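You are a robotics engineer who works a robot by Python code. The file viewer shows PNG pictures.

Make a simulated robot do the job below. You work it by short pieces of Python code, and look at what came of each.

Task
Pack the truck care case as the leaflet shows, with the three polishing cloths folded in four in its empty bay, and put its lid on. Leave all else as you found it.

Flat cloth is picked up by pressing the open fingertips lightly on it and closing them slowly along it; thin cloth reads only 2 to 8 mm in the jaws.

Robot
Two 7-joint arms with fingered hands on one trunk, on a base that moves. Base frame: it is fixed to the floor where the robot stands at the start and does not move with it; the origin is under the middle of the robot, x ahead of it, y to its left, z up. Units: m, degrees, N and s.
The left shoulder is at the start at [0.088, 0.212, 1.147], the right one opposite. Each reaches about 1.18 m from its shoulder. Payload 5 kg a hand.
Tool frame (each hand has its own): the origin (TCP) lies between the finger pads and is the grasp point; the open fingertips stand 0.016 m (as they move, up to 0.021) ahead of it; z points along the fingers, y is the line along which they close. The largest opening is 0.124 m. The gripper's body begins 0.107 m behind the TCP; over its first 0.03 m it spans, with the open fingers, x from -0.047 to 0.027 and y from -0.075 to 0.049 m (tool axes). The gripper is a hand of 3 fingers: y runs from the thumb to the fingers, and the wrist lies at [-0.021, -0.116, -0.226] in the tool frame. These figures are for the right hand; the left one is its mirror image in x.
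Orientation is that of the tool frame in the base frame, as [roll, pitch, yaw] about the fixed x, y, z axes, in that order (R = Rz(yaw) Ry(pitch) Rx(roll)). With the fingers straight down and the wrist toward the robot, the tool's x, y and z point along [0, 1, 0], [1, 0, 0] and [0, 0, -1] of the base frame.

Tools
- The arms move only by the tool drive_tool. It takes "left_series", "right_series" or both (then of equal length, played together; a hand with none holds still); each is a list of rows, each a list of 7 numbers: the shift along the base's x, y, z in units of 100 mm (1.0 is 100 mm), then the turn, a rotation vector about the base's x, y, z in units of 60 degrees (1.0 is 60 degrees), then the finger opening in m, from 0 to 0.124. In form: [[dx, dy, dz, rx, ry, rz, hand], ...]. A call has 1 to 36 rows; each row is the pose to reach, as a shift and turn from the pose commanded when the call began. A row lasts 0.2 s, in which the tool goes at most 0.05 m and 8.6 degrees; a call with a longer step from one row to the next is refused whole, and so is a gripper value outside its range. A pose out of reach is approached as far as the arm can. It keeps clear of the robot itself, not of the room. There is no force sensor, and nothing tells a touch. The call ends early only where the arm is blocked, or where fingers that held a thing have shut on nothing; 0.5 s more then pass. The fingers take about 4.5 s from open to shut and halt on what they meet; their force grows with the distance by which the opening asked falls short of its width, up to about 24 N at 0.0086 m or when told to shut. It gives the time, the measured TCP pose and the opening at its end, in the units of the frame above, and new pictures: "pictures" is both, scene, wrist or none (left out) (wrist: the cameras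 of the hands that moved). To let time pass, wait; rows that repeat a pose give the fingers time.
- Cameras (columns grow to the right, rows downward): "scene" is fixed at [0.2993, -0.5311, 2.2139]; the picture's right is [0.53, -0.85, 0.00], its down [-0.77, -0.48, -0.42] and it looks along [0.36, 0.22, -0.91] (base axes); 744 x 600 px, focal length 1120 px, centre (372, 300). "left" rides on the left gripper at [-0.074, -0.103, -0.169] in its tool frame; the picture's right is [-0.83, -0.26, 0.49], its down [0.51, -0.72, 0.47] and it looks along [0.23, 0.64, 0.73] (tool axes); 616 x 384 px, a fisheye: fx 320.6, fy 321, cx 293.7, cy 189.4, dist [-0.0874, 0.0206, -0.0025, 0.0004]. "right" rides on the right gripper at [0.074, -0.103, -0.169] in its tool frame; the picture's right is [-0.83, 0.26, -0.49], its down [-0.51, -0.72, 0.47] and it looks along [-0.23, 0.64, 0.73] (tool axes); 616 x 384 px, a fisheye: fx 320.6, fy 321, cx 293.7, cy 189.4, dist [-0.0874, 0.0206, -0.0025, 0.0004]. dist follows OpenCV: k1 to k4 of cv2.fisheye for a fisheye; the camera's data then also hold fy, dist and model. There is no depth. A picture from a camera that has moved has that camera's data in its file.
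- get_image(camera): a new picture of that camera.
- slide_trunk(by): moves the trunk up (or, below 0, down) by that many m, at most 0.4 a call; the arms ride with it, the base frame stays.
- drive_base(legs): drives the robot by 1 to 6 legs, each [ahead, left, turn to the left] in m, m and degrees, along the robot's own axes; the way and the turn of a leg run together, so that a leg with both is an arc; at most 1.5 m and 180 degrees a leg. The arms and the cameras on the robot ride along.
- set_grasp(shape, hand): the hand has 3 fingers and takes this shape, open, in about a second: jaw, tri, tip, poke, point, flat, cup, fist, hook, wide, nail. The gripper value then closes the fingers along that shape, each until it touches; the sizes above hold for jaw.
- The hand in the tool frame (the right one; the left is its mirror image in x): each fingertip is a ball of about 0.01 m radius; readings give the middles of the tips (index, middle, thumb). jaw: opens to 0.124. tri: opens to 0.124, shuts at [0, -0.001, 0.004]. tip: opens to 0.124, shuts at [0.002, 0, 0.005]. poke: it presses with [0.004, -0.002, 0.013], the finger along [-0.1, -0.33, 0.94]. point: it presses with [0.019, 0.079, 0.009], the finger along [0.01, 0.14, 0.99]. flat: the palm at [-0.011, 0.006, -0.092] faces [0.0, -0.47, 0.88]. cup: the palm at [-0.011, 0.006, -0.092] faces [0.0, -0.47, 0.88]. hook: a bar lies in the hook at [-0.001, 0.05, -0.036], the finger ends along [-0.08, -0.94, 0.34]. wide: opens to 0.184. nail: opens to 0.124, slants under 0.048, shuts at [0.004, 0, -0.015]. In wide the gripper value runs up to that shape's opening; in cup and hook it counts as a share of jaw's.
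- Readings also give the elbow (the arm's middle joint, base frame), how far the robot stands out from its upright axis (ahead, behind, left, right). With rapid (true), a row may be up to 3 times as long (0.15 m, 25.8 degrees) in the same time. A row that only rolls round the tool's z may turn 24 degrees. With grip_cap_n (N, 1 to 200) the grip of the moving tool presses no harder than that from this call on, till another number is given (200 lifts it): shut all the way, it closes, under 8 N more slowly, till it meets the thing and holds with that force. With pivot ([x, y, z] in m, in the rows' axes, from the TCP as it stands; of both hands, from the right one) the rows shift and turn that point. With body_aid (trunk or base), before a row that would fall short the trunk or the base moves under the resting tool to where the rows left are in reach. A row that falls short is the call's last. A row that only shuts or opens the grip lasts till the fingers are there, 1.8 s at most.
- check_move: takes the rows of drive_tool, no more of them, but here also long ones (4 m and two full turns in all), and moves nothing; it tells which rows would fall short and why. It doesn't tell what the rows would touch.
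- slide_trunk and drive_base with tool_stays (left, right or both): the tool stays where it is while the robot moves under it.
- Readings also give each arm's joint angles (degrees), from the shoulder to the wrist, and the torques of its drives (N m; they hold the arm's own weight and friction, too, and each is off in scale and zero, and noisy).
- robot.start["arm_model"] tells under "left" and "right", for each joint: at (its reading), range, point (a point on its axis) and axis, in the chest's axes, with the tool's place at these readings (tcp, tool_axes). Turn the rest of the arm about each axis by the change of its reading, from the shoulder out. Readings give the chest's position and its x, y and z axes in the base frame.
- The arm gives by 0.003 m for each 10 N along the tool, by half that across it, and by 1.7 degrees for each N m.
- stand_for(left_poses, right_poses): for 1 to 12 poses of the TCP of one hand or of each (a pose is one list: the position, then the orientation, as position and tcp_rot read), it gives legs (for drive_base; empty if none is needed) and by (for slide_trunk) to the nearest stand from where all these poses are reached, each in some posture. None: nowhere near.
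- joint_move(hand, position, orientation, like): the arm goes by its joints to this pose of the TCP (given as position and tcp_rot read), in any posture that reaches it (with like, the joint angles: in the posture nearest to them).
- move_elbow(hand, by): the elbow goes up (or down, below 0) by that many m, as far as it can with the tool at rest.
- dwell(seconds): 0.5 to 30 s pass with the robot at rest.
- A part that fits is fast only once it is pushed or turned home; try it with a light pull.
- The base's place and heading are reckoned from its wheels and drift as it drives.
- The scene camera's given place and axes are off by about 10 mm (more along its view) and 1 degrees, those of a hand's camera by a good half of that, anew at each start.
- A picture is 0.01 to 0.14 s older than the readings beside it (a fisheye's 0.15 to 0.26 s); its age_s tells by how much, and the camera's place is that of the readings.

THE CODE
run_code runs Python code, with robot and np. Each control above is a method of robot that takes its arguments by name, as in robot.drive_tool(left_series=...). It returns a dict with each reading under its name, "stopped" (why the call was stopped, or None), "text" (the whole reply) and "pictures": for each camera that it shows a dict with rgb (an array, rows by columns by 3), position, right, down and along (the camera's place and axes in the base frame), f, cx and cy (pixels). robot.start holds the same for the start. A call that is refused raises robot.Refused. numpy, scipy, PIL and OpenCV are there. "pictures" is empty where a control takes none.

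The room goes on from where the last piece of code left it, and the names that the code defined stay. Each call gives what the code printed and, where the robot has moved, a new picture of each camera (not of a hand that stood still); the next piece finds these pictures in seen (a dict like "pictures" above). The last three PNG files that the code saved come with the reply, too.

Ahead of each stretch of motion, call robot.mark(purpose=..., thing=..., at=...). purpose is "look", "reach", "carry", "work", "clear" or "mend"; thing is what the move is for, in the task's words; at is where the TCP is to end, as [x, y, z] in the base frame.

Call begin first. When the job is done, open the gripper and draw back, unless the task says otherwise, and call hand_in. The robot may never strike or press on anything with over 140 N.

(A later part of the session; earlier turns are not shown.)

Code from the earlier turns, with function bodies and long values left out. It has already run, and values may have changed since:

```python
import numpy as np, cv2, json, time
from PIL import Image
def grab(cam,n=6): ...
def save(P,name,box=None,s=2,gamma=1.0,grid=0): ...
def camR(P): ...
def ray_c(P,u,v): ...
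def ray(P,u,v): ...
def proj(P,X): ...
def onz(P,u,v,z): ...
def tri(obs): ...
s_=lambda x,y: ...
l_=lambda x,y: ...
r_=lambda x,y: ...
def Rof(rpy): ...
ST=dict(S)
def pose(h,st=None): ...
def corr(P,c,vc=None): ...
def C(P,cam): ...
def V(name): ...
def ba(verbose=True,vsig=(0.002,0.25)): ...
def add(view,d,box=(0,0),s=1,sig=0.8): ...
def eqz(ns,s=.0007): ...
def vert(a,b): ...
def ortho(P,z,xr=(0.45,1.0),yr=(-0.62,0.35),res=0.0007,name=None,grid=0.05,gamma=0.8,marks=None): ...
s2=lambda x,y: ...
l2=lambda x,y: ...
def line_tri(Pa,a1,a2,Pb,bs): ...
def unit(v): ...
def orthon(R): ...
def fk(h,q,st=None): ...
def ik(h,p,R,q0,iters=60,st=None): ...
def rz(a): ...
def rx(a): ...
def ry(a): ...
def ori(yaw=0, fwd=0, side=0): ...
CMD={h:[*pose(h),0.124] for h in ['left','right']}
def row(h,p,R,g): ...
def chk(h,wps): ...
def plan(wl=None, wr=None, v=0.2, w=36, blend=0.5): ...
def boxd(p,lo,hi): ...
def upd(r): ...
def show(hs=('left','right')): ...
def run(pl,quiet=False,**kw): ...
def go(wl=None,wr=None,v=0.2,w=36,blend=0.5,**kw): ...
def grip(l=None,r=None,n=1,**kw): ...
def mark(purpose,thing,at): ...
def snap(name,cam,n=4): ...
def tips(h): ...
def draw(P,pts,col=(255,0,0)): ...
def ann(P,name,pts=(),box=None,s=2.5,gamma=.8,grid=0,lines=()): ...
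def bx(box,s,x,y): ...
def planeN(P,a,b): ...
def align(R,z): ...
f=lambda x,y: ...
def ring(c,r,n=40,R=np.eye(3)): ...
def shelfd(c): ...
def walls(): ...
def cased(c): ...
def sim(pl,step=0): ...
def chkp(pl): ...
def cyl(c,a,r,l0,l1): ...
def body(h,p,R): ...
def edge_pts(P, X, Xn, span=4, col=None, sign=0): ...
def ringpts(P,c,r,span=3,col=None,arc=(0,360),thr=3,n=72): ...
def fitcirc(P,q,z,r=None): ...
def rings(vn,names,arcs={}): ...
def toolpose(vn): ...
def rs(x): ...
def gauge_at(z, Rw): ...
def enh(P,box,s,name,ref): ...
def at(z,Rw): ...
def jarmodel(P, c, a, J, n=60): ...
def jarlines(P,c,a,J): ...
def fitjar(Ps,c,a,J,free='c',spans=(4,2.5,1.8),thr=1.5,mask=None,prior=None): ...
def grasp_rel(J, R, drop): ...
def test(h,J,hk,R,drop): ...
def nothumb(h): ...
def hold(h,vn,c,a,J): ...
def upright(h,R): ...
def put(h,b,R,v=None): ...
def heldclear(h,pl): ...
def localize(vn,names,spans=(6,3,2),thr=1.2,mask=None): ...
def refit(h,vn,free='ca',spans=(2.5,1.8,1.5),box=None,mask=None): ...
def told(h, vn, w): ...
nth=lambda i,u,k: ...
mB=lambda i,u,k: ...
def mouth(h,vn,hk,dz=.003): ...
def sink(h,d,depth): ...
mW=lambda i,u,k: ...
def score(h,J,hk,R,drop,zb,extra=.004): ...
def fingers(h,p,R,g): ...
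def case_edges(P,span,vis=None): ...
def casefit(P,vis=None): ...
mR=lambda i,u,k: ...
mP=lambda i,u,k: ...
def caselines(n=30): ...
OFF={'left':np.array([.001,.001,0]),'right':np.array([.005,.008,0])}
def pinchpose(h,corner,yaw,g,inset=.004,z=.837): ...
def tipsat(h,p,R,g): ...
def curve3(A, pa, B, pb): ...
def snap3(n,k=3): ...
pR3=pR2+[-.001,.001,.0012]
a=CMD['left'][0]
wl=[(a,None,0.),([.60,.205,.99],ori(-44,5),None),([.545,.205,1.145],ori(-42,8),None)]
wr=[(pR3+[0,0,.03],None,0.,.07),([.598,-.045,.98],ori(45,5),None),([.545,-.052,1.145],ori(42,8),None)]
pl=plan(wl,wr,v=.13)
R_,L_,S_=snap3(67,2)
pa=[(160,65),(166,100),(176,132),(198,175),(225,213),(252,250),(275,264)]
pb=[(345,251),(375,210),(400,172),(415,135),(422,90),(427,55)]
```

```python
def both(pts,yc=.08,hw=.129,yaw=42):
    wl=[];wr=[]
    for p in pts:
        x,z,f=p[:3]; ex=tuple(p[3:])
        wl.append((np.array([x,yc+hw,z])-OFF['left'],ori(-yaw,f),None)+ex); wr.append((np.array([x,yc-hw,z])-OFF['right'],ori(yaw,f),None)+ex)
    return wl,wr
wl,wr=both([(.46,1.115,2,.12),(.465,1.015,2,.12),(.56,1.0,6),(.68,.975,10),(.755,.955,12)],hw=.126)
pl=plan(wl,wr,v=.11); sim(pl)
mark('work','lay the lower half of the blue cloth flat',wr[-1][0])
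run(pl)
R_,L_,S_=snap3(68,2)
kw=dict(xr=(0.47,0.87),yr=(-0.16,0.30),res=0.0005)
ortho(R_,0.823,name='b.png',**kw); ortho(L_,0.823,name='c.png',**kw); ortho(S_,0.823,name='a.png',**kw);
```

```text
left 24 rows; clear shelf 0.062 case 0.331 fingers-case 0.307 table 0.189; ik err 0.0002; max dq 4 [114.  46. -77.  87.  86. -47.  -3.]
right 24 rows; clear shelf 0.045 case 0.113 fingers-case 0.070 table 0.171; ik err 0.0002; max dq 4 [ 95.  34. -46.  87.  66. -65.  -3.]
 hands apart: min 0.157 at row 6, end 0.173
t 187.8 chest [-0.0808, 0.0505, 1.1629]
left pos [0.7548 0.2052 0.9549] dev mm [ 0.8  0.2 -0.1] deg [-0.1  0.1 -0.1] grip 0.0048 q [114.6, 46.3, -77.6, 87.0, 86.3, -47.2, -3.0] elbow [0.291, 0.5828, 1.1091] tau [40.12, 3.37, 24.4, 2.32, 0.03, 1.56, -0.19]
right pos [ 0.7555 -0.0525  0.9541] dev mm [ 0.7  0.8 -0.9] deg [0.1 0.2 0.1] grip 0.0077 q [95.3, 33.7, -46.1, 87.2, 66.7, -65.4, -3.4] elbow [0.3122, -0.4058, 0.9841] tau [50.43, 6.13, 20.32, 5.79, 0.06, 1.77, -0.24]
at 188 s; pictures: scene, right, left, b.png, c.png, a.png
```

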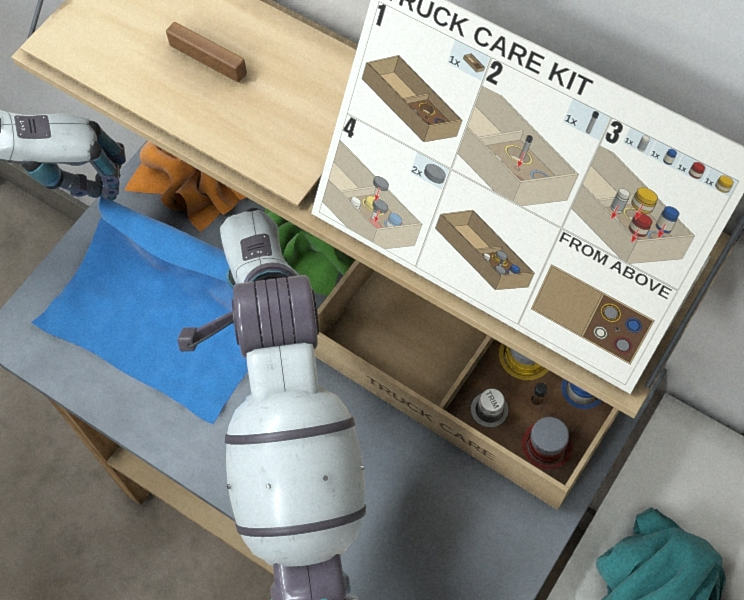

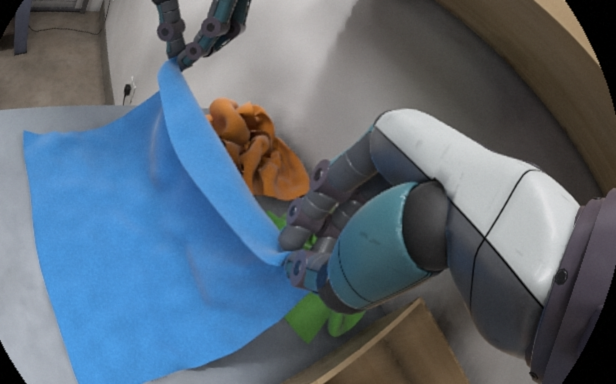

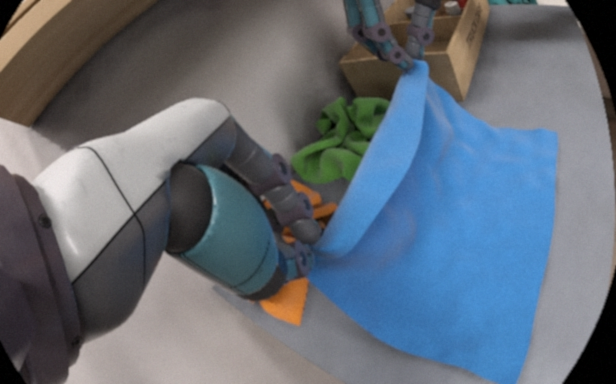

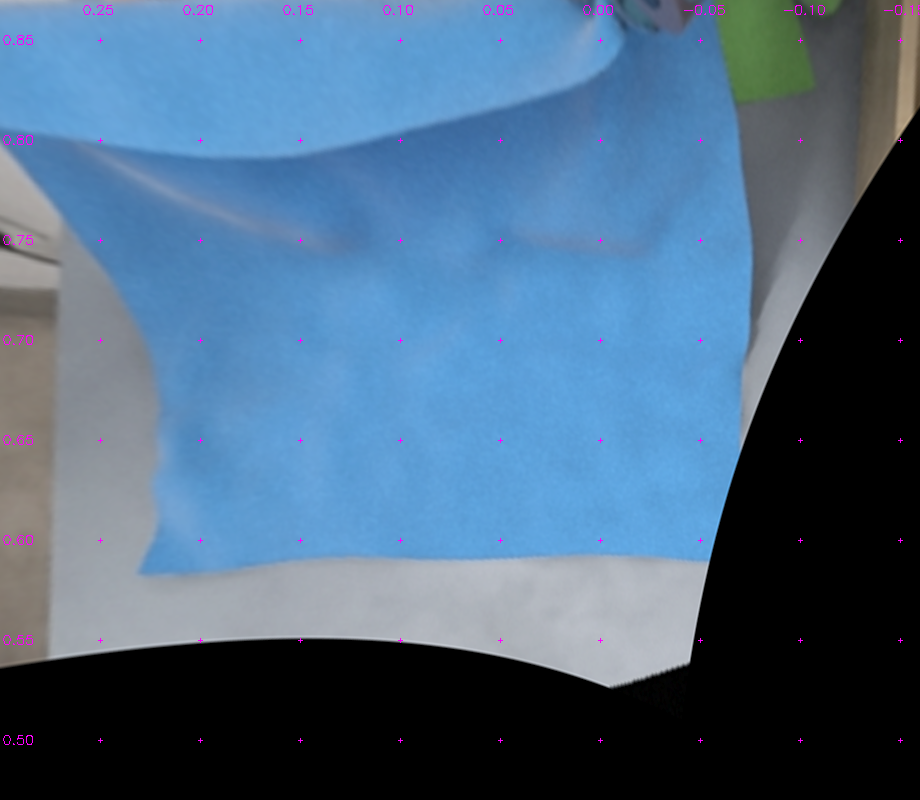

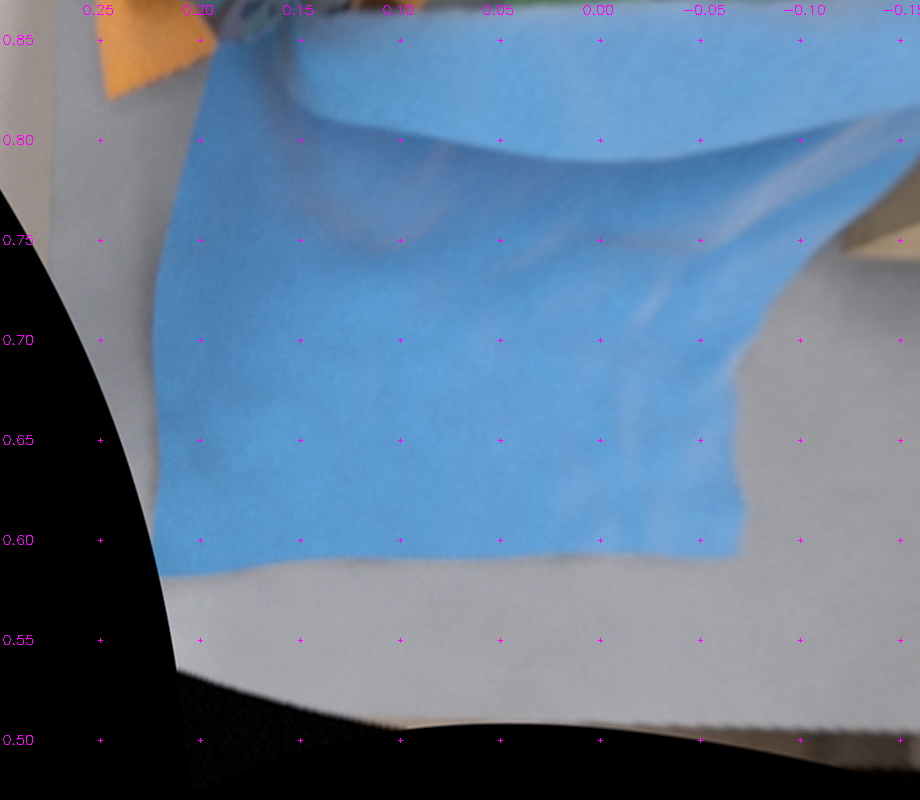

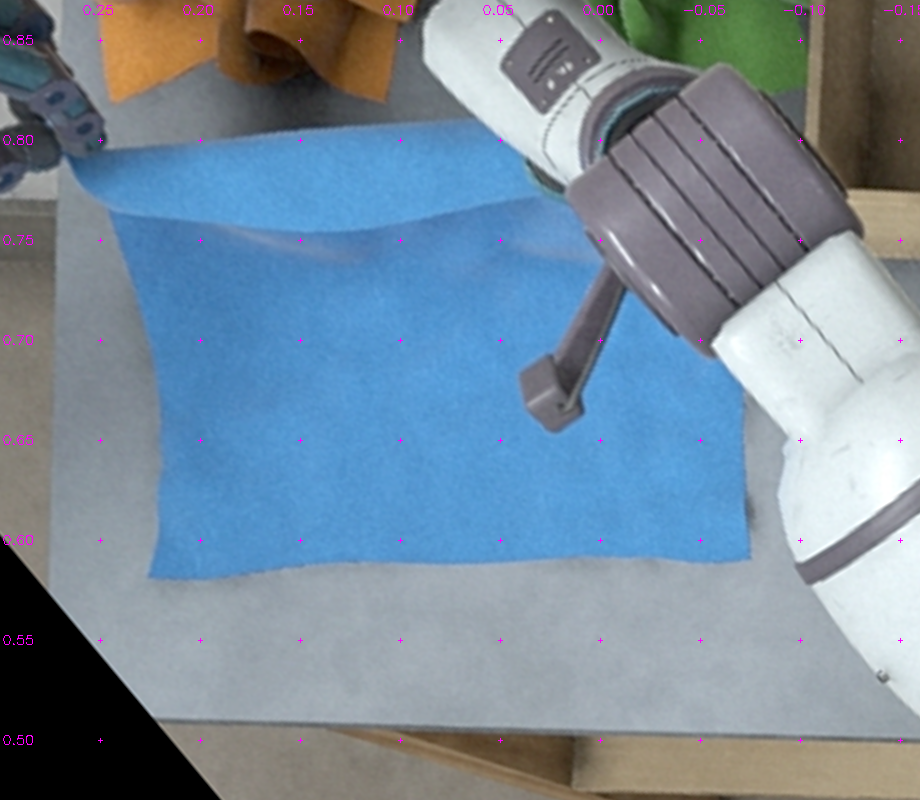

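```python
def two(pts,yl,yr,dxl=0,dxr=0,yaw=42):
    wl=[];wr=[]
    for p in pts:
        x,z,f=p[:3]; ex=tuple(p[3:])
        wl.append((np.array([x+dxl,yl,z])-OFF['left'],ori(-yaw,f),None)+ex); wr.append((np.array([x+dxr,yr,z])-OFF['right'],ori(yaw,f),None)+ex)
    return wl,wr
wl,wr=two([(.705,.94,8),(.66,.903,6),(.63,.872,4),(.616,.856,4,.05)],.205,-.051,-.003,.003)
pl=plan(wl,wr,v=.09); sim(pl)
mark('work','fold the blue cloth in half',wr[-1][0])
run(pl)
R_,L_,S_=snap3(69,2)
kw=dict(xr=(0.47,0.87),yr=(-0.16,0.30),res=0.0005)
ortho(R_,0.826,name='b.png',**kw); ortho(L_,0.826,name='c.png',**kw); ortho(S_,0.826,name='a.png',**kw);
```

```text
left 14 rows; clear shelf 0.064 case 0.315 fingers-case 0.298 table 0.092; ik err 0.0002; max dq 2 [110.  56. -83. 108.  73. -48.  14.]
right 14 rows; clear shelf 0.048 case 0.102 fingers-case 0.067 table 0.092; ik err 0.0002; max dq 2 [ 85.  43. -49. 107.  61. -68.   9.]
 hands apart: min 0.164 at row 13, end 0.164
t 191.3 chest [-0.0806, 0.0504, 1.1629]
left pos [0.6127 0.2042 0.8553] dev mm [ 0.7  0.2 -0.7] deg [0.1 0.  0.1] grip 0.0048 q [109.7, 55.4, -83.0, 108.0, 72.5, -48.5, 14.1] elbow [0.232, 0.6351, 1.088] tau [33.15, 6.5, 23.79, 0.86, -0.45, 1.27, -0.36]
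right pos [ 0.6195 -0.0574  0.8558] dev mm [ 0.7  0.9 -0.2] deg [ 0.2  0.1 -0.2] grip 0.0076 q [84.8, 42.6, -49.1, 107.0, 60.8, -68.2, 8.8] elbow [0.241, -0.466, 0.9429] tau [40.55, 10.91, 21.13, 4.9, -0.26, 1.45, -0.26]
at 192 s; pictures: scene, right, left, b.png, c.png, a.png
```

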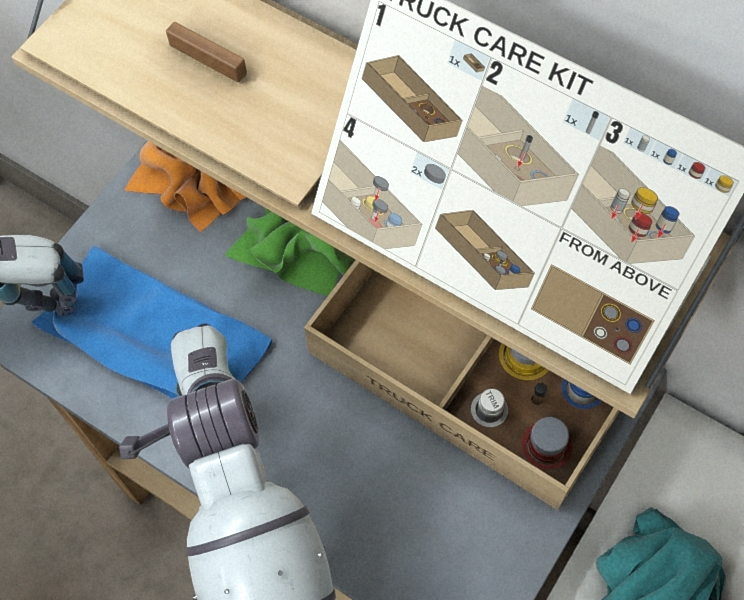

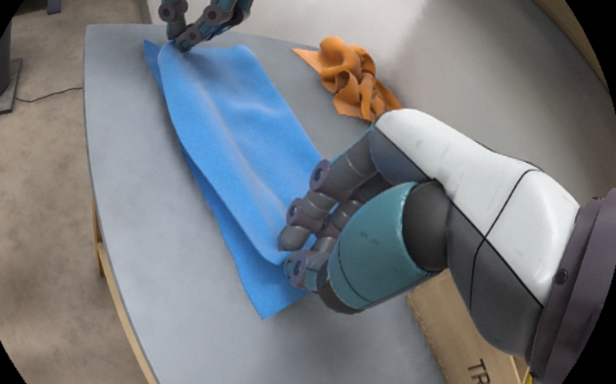

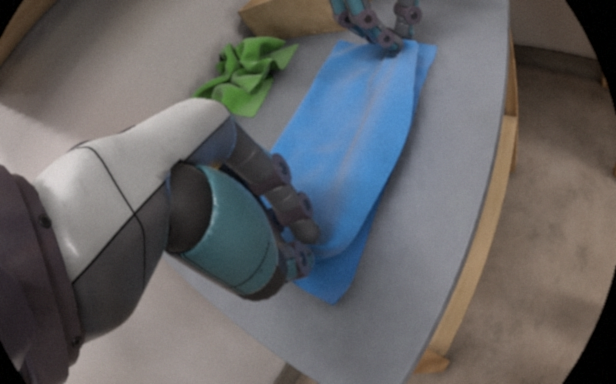

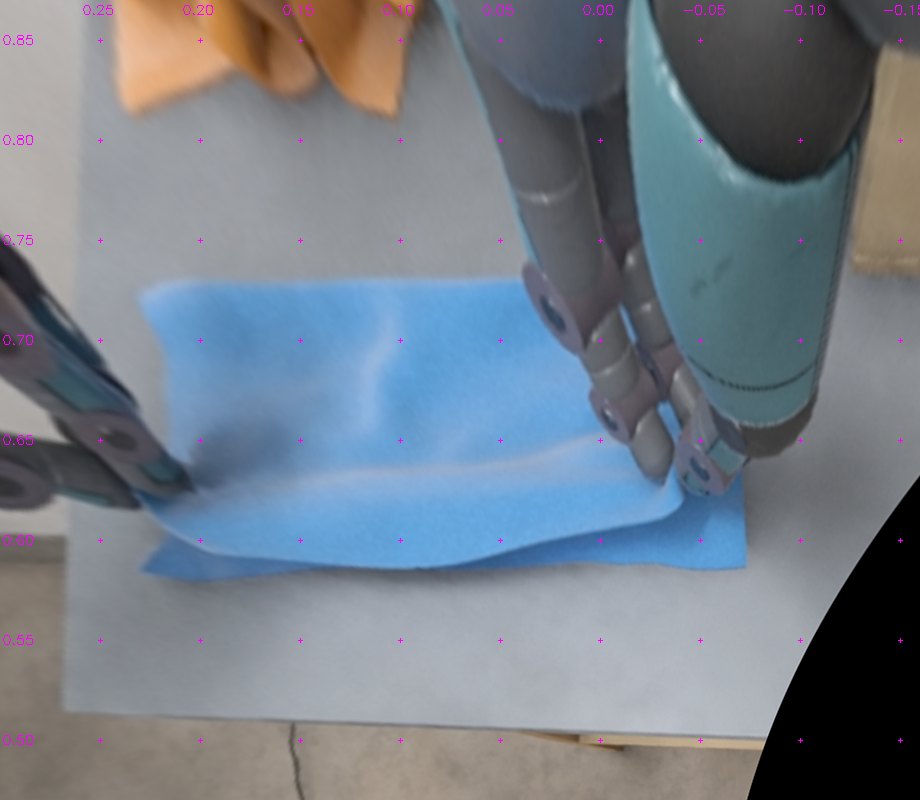

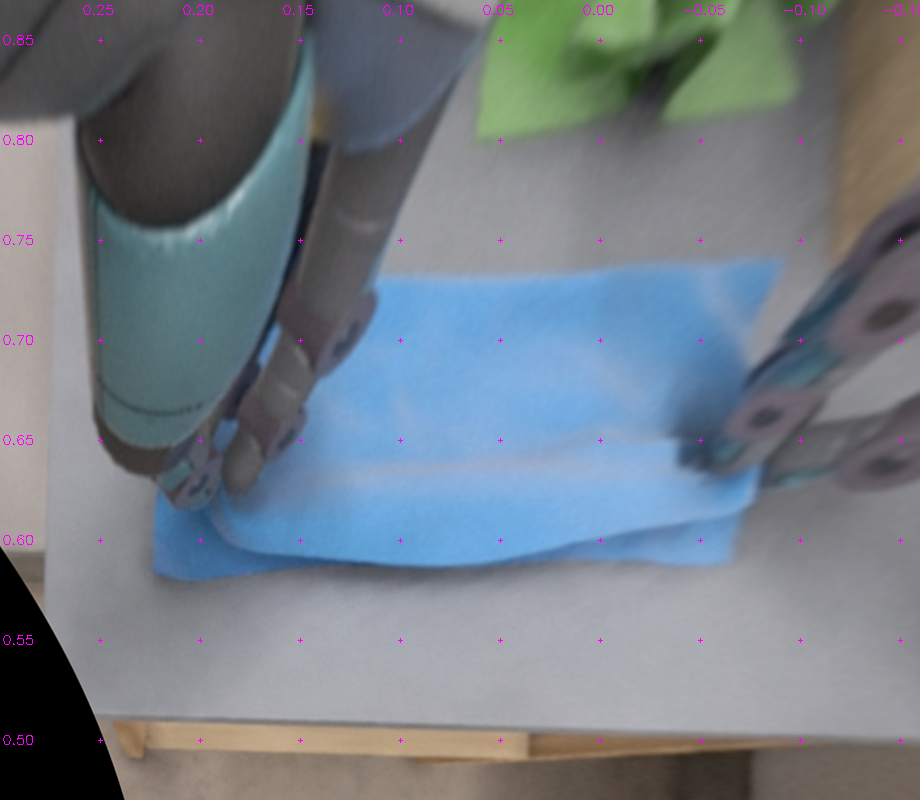

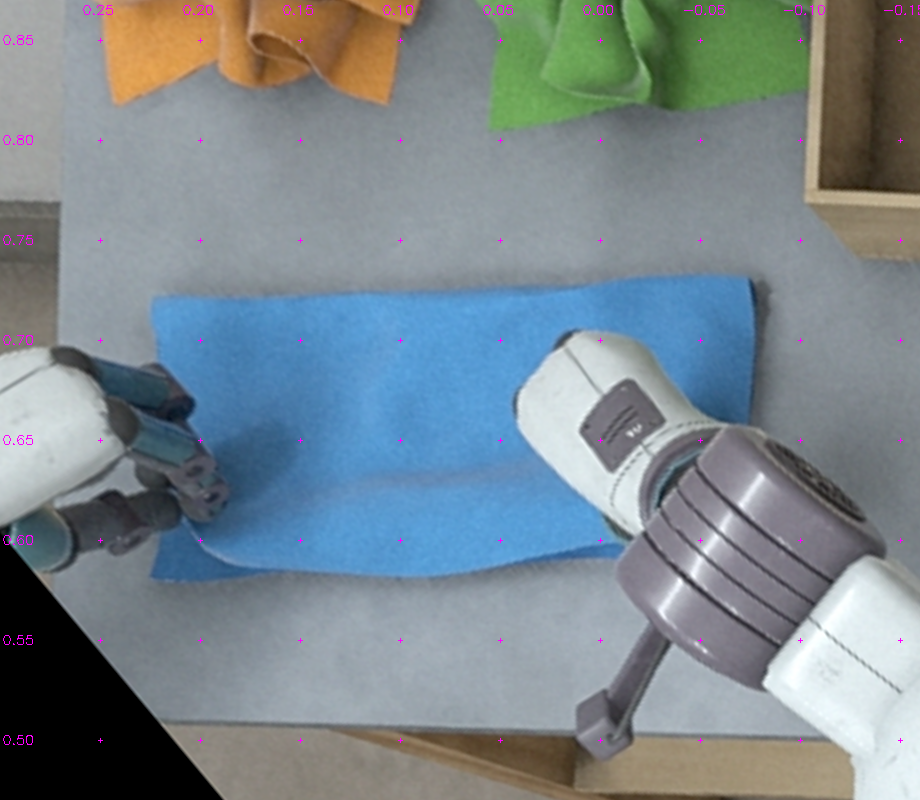

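```python
a,b=CMD['left'][0].copy(),CMD['right'][0].copy()
a1=np.r_[a[0]-.002,a[1]+.001,.8425]; b1=np.r_[b[0]-.005,b[1]-.001,.843]
dl=CMD['left'][1][:,1]*[1,1,0]; dr=CMD['right'][1][:,1]*[1,1,0]
mark('work','fold the blue cloth in half',b1)
pl=plan([(a1,None,None,.04)],[(b1,None,None,.04)],blend=.2)
for g in (.008,.014,.020,.026,.028):
    pl['left'].append((a1-dl*(g-.005)*.4,CMD['left'][1],g)); pl['right'].append((b1-dr*(g-.008)*.4,CMD['right'][1],g+.002))
run(pl)
mark('clear','blue cloth',b1+[0,0,.05])
a,b=CMD['left'][0].copy(),CMD['right'][0].copy()
go([(a+[-.005,.004,.05],None,None,.1)],[(b+[-.005,-.004,.05],None,None,.1)],blend=.3)
R_,L_,S_=snap3(70,2)
ortho(R_,0.826,name='b.png',**kw); ortho(L_,0.826,name='c.png',**kw); ortho(S_,0.826,name='a.png',**kw);
```

```text
t 193.9 chest [-0.0807, 0.0504, 1.163]
left pos [0.6044 0.2109 0.842 ] dev mm [ 1.2 -0.2 -0.5] deg [0.1 0.  0.1] grip 0.0267 q [108.3, 56.5, -83.1, 108.9, 71.6, -47.6, 14.0] elbow [0.2232, 0.6411, 1.0831] tau [33.81, 6.1, 22.58, 1.7, -0.18, 1.54, -0.26]
right pos [ 0.6086 -0.0641  0.8428] dev mm [ 0.8  0.6 -0.2] deg [ 0.2  0.1 -0.2] grip 0.0284 q [83.0, 43.9, -48.9, 108.4, 60.4, -67.2, 8.9] elbow [0.229, -0.4739, 0.9378] tau [40.48, 10.85, 20.89, 5.06, -0.1, 1.67, -0.25]
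t 195.4 chest [-0.0809, 0.0504, 1.1634]
left pos [0.599  0.2153 0.8918] dev mm [ 0.8  0.2 -0.7] deg [ 0.1 -0.1  0.1] grip 0.0267 q [111.8, 57.8, -81.6, 110.6, 75.2, -51.0, 13.7] elbow [0.2179, 0.6469, 1.103] tau [31.13, 4.46, 22.85, 1.91, -0.16, 1.1, -0.37]
right pos [ 0.6035 -0.0684  0.8922] dev mm [ 0.7  0.3 -0.8] deg [ 0.2  0.1 -0.2] grip 0.0295 q [86.5, 44.8, -47.9, 110.1, 63.3, -70.7, 10.2] elbow [0.238, -0.4801, 0.9599] tau [39.71, 9.79, 21.06, 4.03, -0.03, 1.59, -0.32]
at 195 s; pictures: scene, right, left, b.png, c.png, a.png
```

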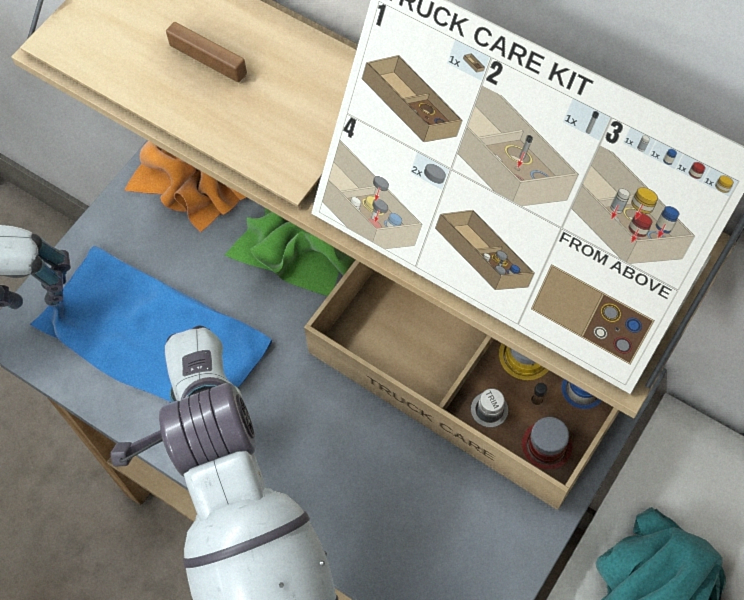

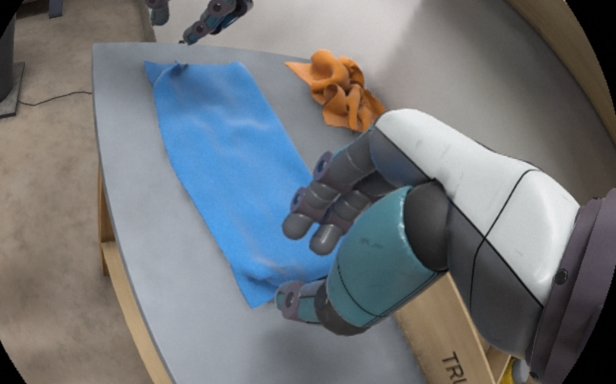

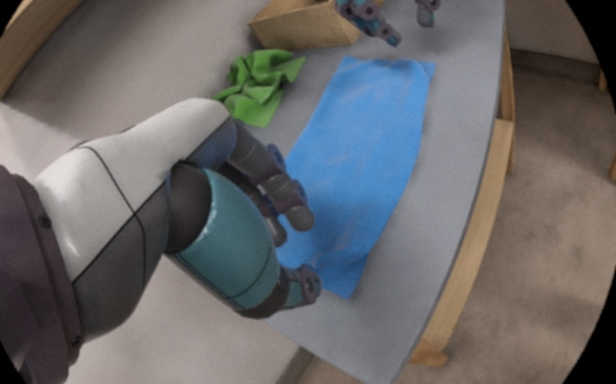

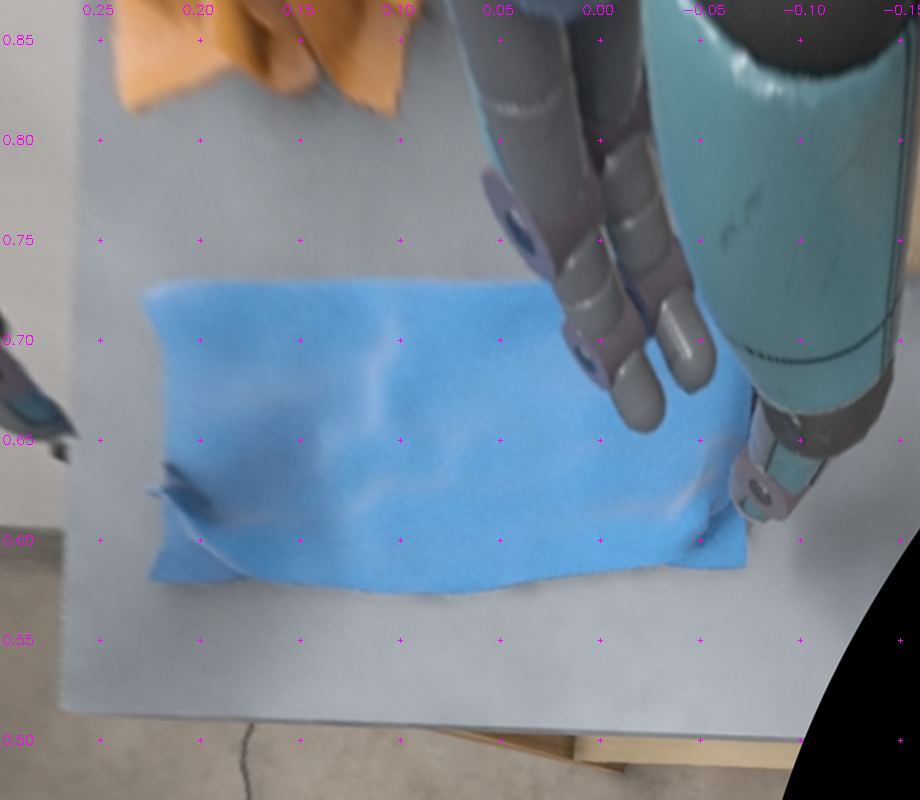

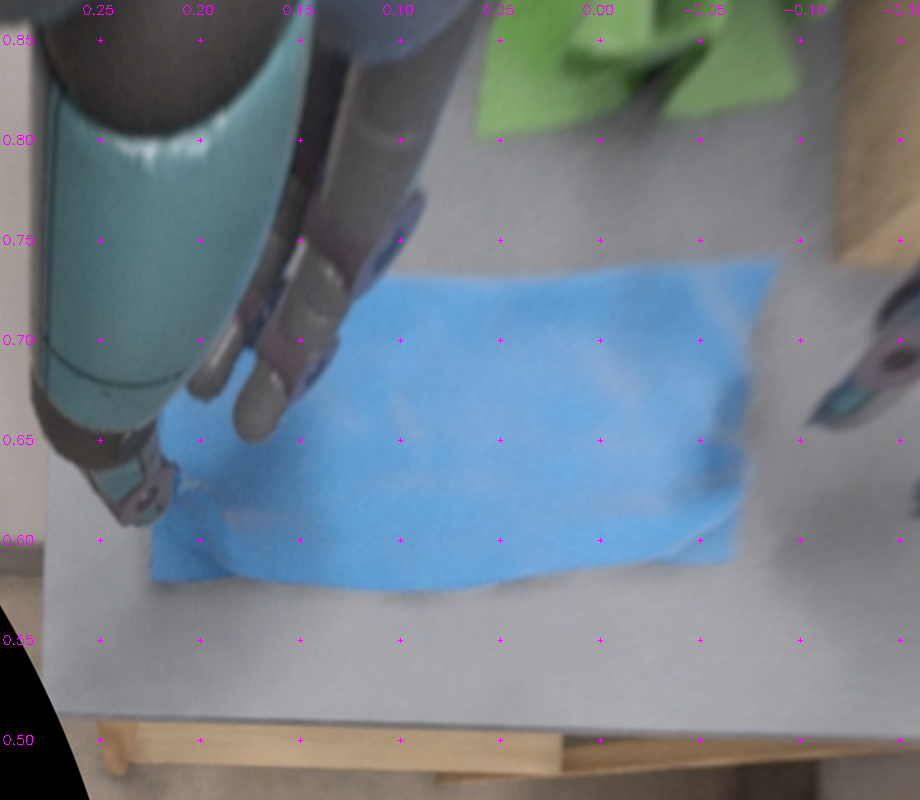

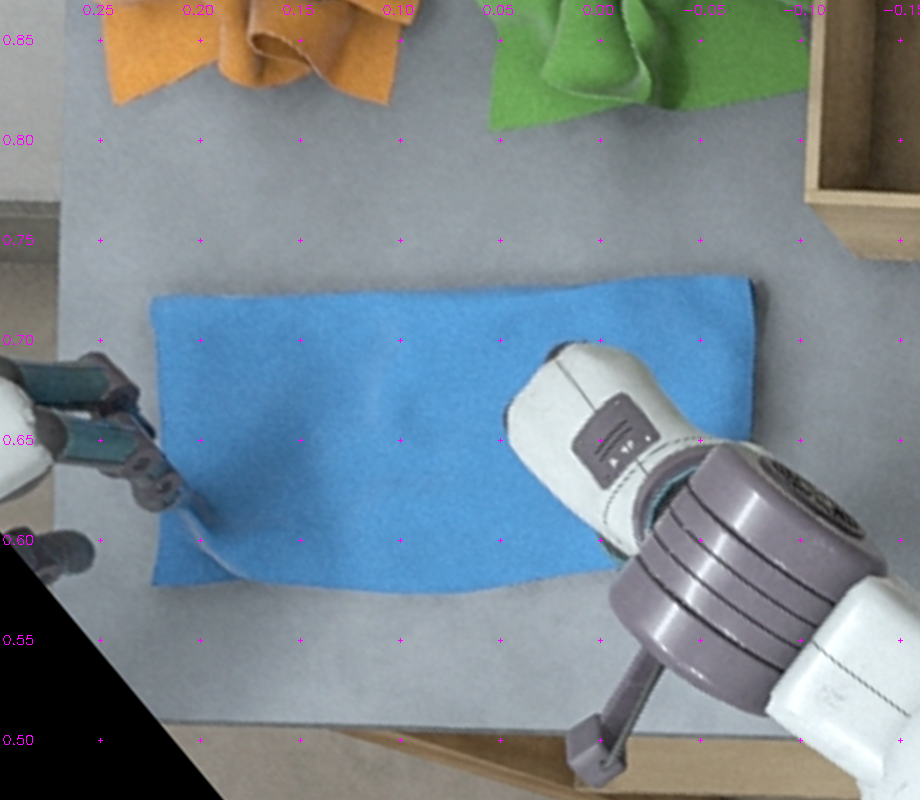

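```python
R_,L_,S_=snap3(71,4)
a=np.array(Image.fromarray(R_['rgb'][45:105,135:215]).resize((800,600),Image.BICUBIC)); b=np.array(Image.fromarray(R_['rgb'][255:315,225:305]).resize((800,600),Image.BICUBIC))
c=np.array(Image.fromarray(L_['rgb'][245:305,290:370]).resize((800,600),Image.BICUBIC)); d=np.array(Image.fromarray(L_['rgb'][40:100,370:450]).resize((800,600),Image.BICUBIC))
Image.fromarray(np.vstack([np.hstack([a,b]),np.hstack([c,d])])).save('a.png')
save(S_,'b.png',box=(20,280,100,350),s=10)
```

```text
at 195 s; pictures: a.png, b.png
```

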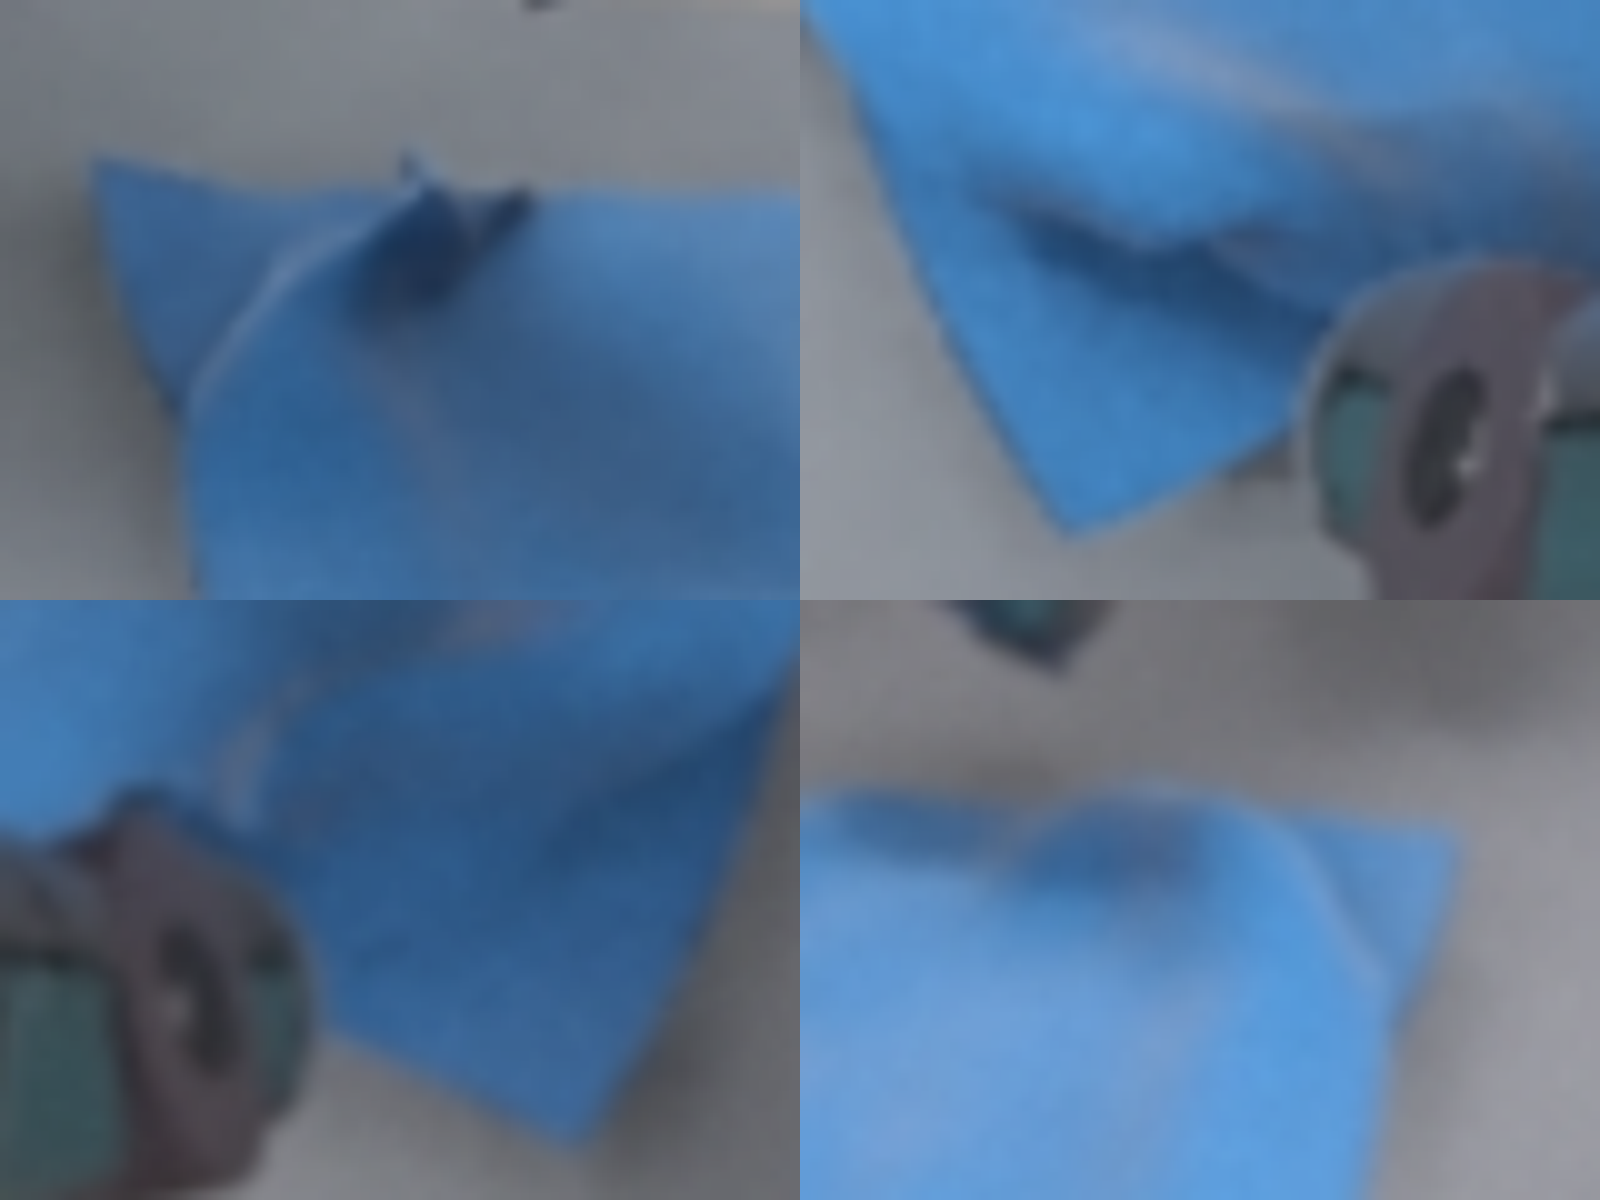

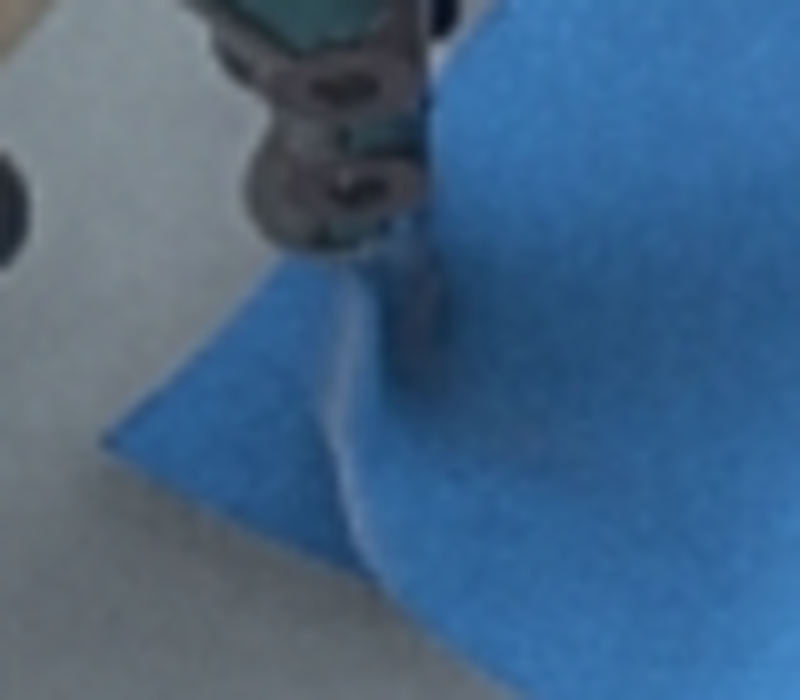

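```python
def dvec(yaw): return np.array([np.cos(np.radians(yaw)),np.sin(np.radians(yaw)),0])
zL,zR=.8385,.839
sL=np.array([.645,.186,zL])-OFF['left']; sR=np.array([.641,-.027,zR])-OFF['right']; RL=ori(-35,4); RR=ori(42,4)
mark('work','smooth the corners of the blue cloth',sR)
pl=plan([(sL+[0,0,.03],RL,.006,.08),(sL,RL,.006,.05)],[(sR+[0,0,.03],RR,.006,.08),(sR,RR,.006,.05)],blend=.3); sim(pl)
run(pl)
pl={'left':[],'right':[]}
for g in np.arange(.011,.062,.005):
    pl['left'].append((sL-dvec(-35)*(g-.006)*.5,ori(-35,4-g*25),g)); pl['right'].append((sR-dvec(42)*(g-.006)*.5,ori(42,4-g*25),g))
run(pl)
print(ST['left_fingertips'],ST['right_fingertips'])
R_,L_,S_=snap3(72,2)
save(R_,'a.png',s=2); save(L_,'b.png',s=2)
```

```text
left 9 rows; clear shelf 0.173 case 0.289 fingers-case 0.276 table 0.074; ik err 0.0002; max dq 3 [109.  51. -83. 105.  65. -50.  24.]
right 9 rows; clear shelf 0.154 case 0.106 fingers-case 0.112 table 0.075; ik err 0.0002; max dq 2 [ 86.  39. -51. 103.  59. -67.   8.]
 hands apart: min 0.124 at row 8, end 0.124
t 197.7 chest [-0.0812, 0.0504, 1.1624]
left pos [0.645  0.1847 0.8384] dev mm [ 1.  -0.3 -0.1] deg [-0.1 -0.1  0.1] grip 0.0064 q [108.9, 50.9, -83.4, 104.5, 64.5, -49.5, 24.7] elbow [0.258, 0.61, 1.0761] tau [34.21, 5.84, 24.38, 1.97, -0.26, 1.41, -0.24]
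right pos [ 0.6408 -0.0346  0.8395] dev mm [ 0.  -0.3  0.5] deg [ 0.2  0.1 -0.2] grip 0.0036 q [85.5, 38.9, -50.5, 102.9, 58.9, -67.4, 8.1] elbow [0.258, -0.441, 0.9329] tau [40.94, 8.46, 19.11, 5.48, 0.02, 1.24, -0.21]
t 200.4 chest [-0.0807, 0.0506, 1.1638]
left pos [0.6221 0.2007 0.8381] dev mm [ 0.6 -0.1 -0.4] deg [ 0.  -0.2  0.2] grip 0.0589 q [109.2, 53.6, -84.2, 107.5, 65.1, -50.7, 25.0] elbow [0.242, 0.625, 1.0829] tau [33.11, 5.76, 23.63, 2.33, -0.66, 1.18, -0.23]
right pos [ 0.6214 -0.0524  0.8392] dev mm [1.1 0.3 0.2] deg [-0.3  0.1 -0.3] grip 0.0659 q [85.3, 41.6, -51.1, 105.6, 59.9, -68.7, 9.0] elbow [0.2469, -0.459, 0.942] tau [40.06, 9.55, 19.36, 4.78, 0.04, 1.35, -0.31]
[[-0.0121, 0.0393, 0.0056], [0.0117, 0.0393, 0.005], [-0.0005, -0.0415, 0.0028]] [[0.0112, 0.0398, 0.0046], [-0.0119, 0.0396, 0.0046], [-0.0006, -0.0471, 0.0039]]
at 201 s; pictures: scene, right, left, a.png, b.png
```

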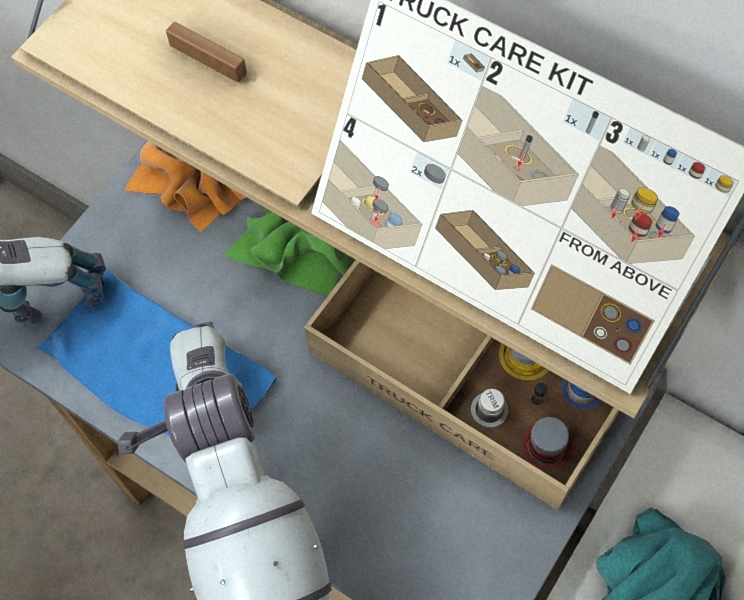

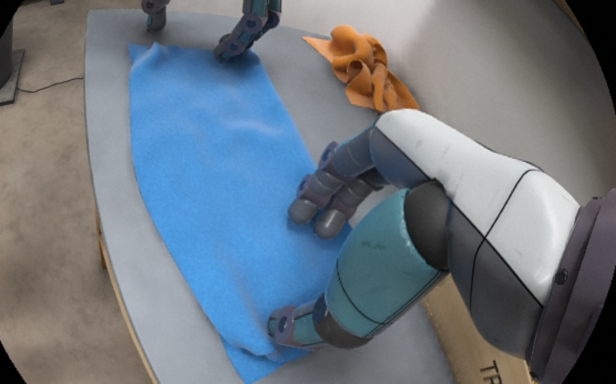

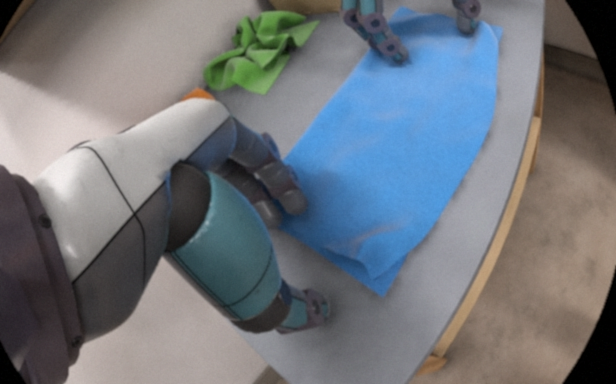

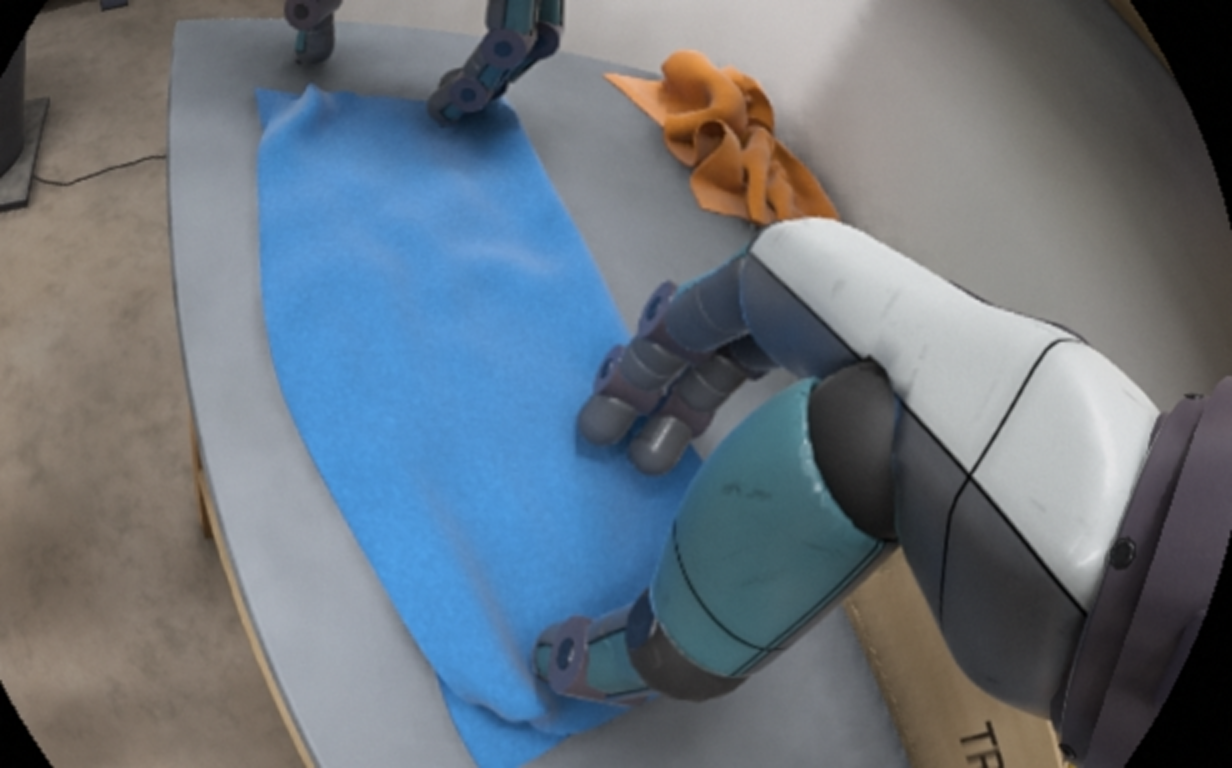

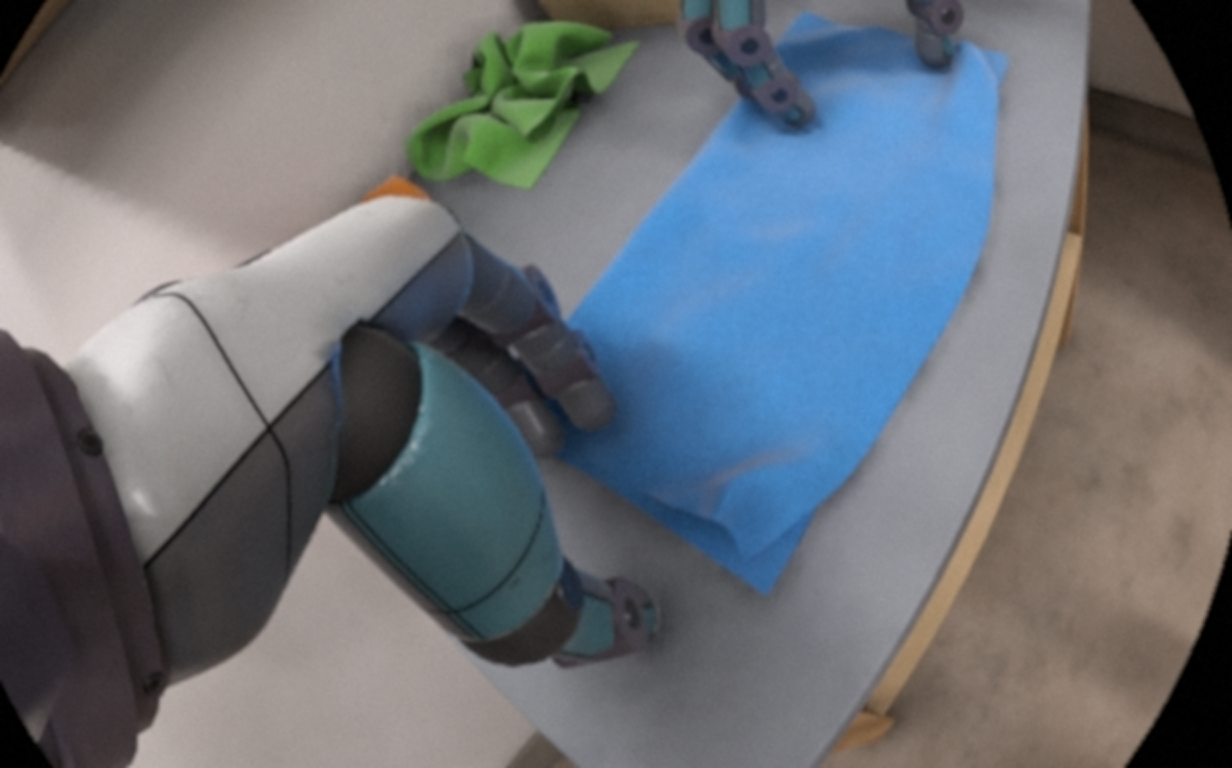

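```python
kw=dict(xr=(0.47,0.80),yr=(-0.16,0.30),res=0.0005)
ortho(R_,0.824,name='b.png',**kw); ortho(L_,0.824,name='c.png',**kw); ortho(S_,0.824,name='a.png',**kw);
```

```text
at 201 s; pictures: b.png, c.png, a.png
```

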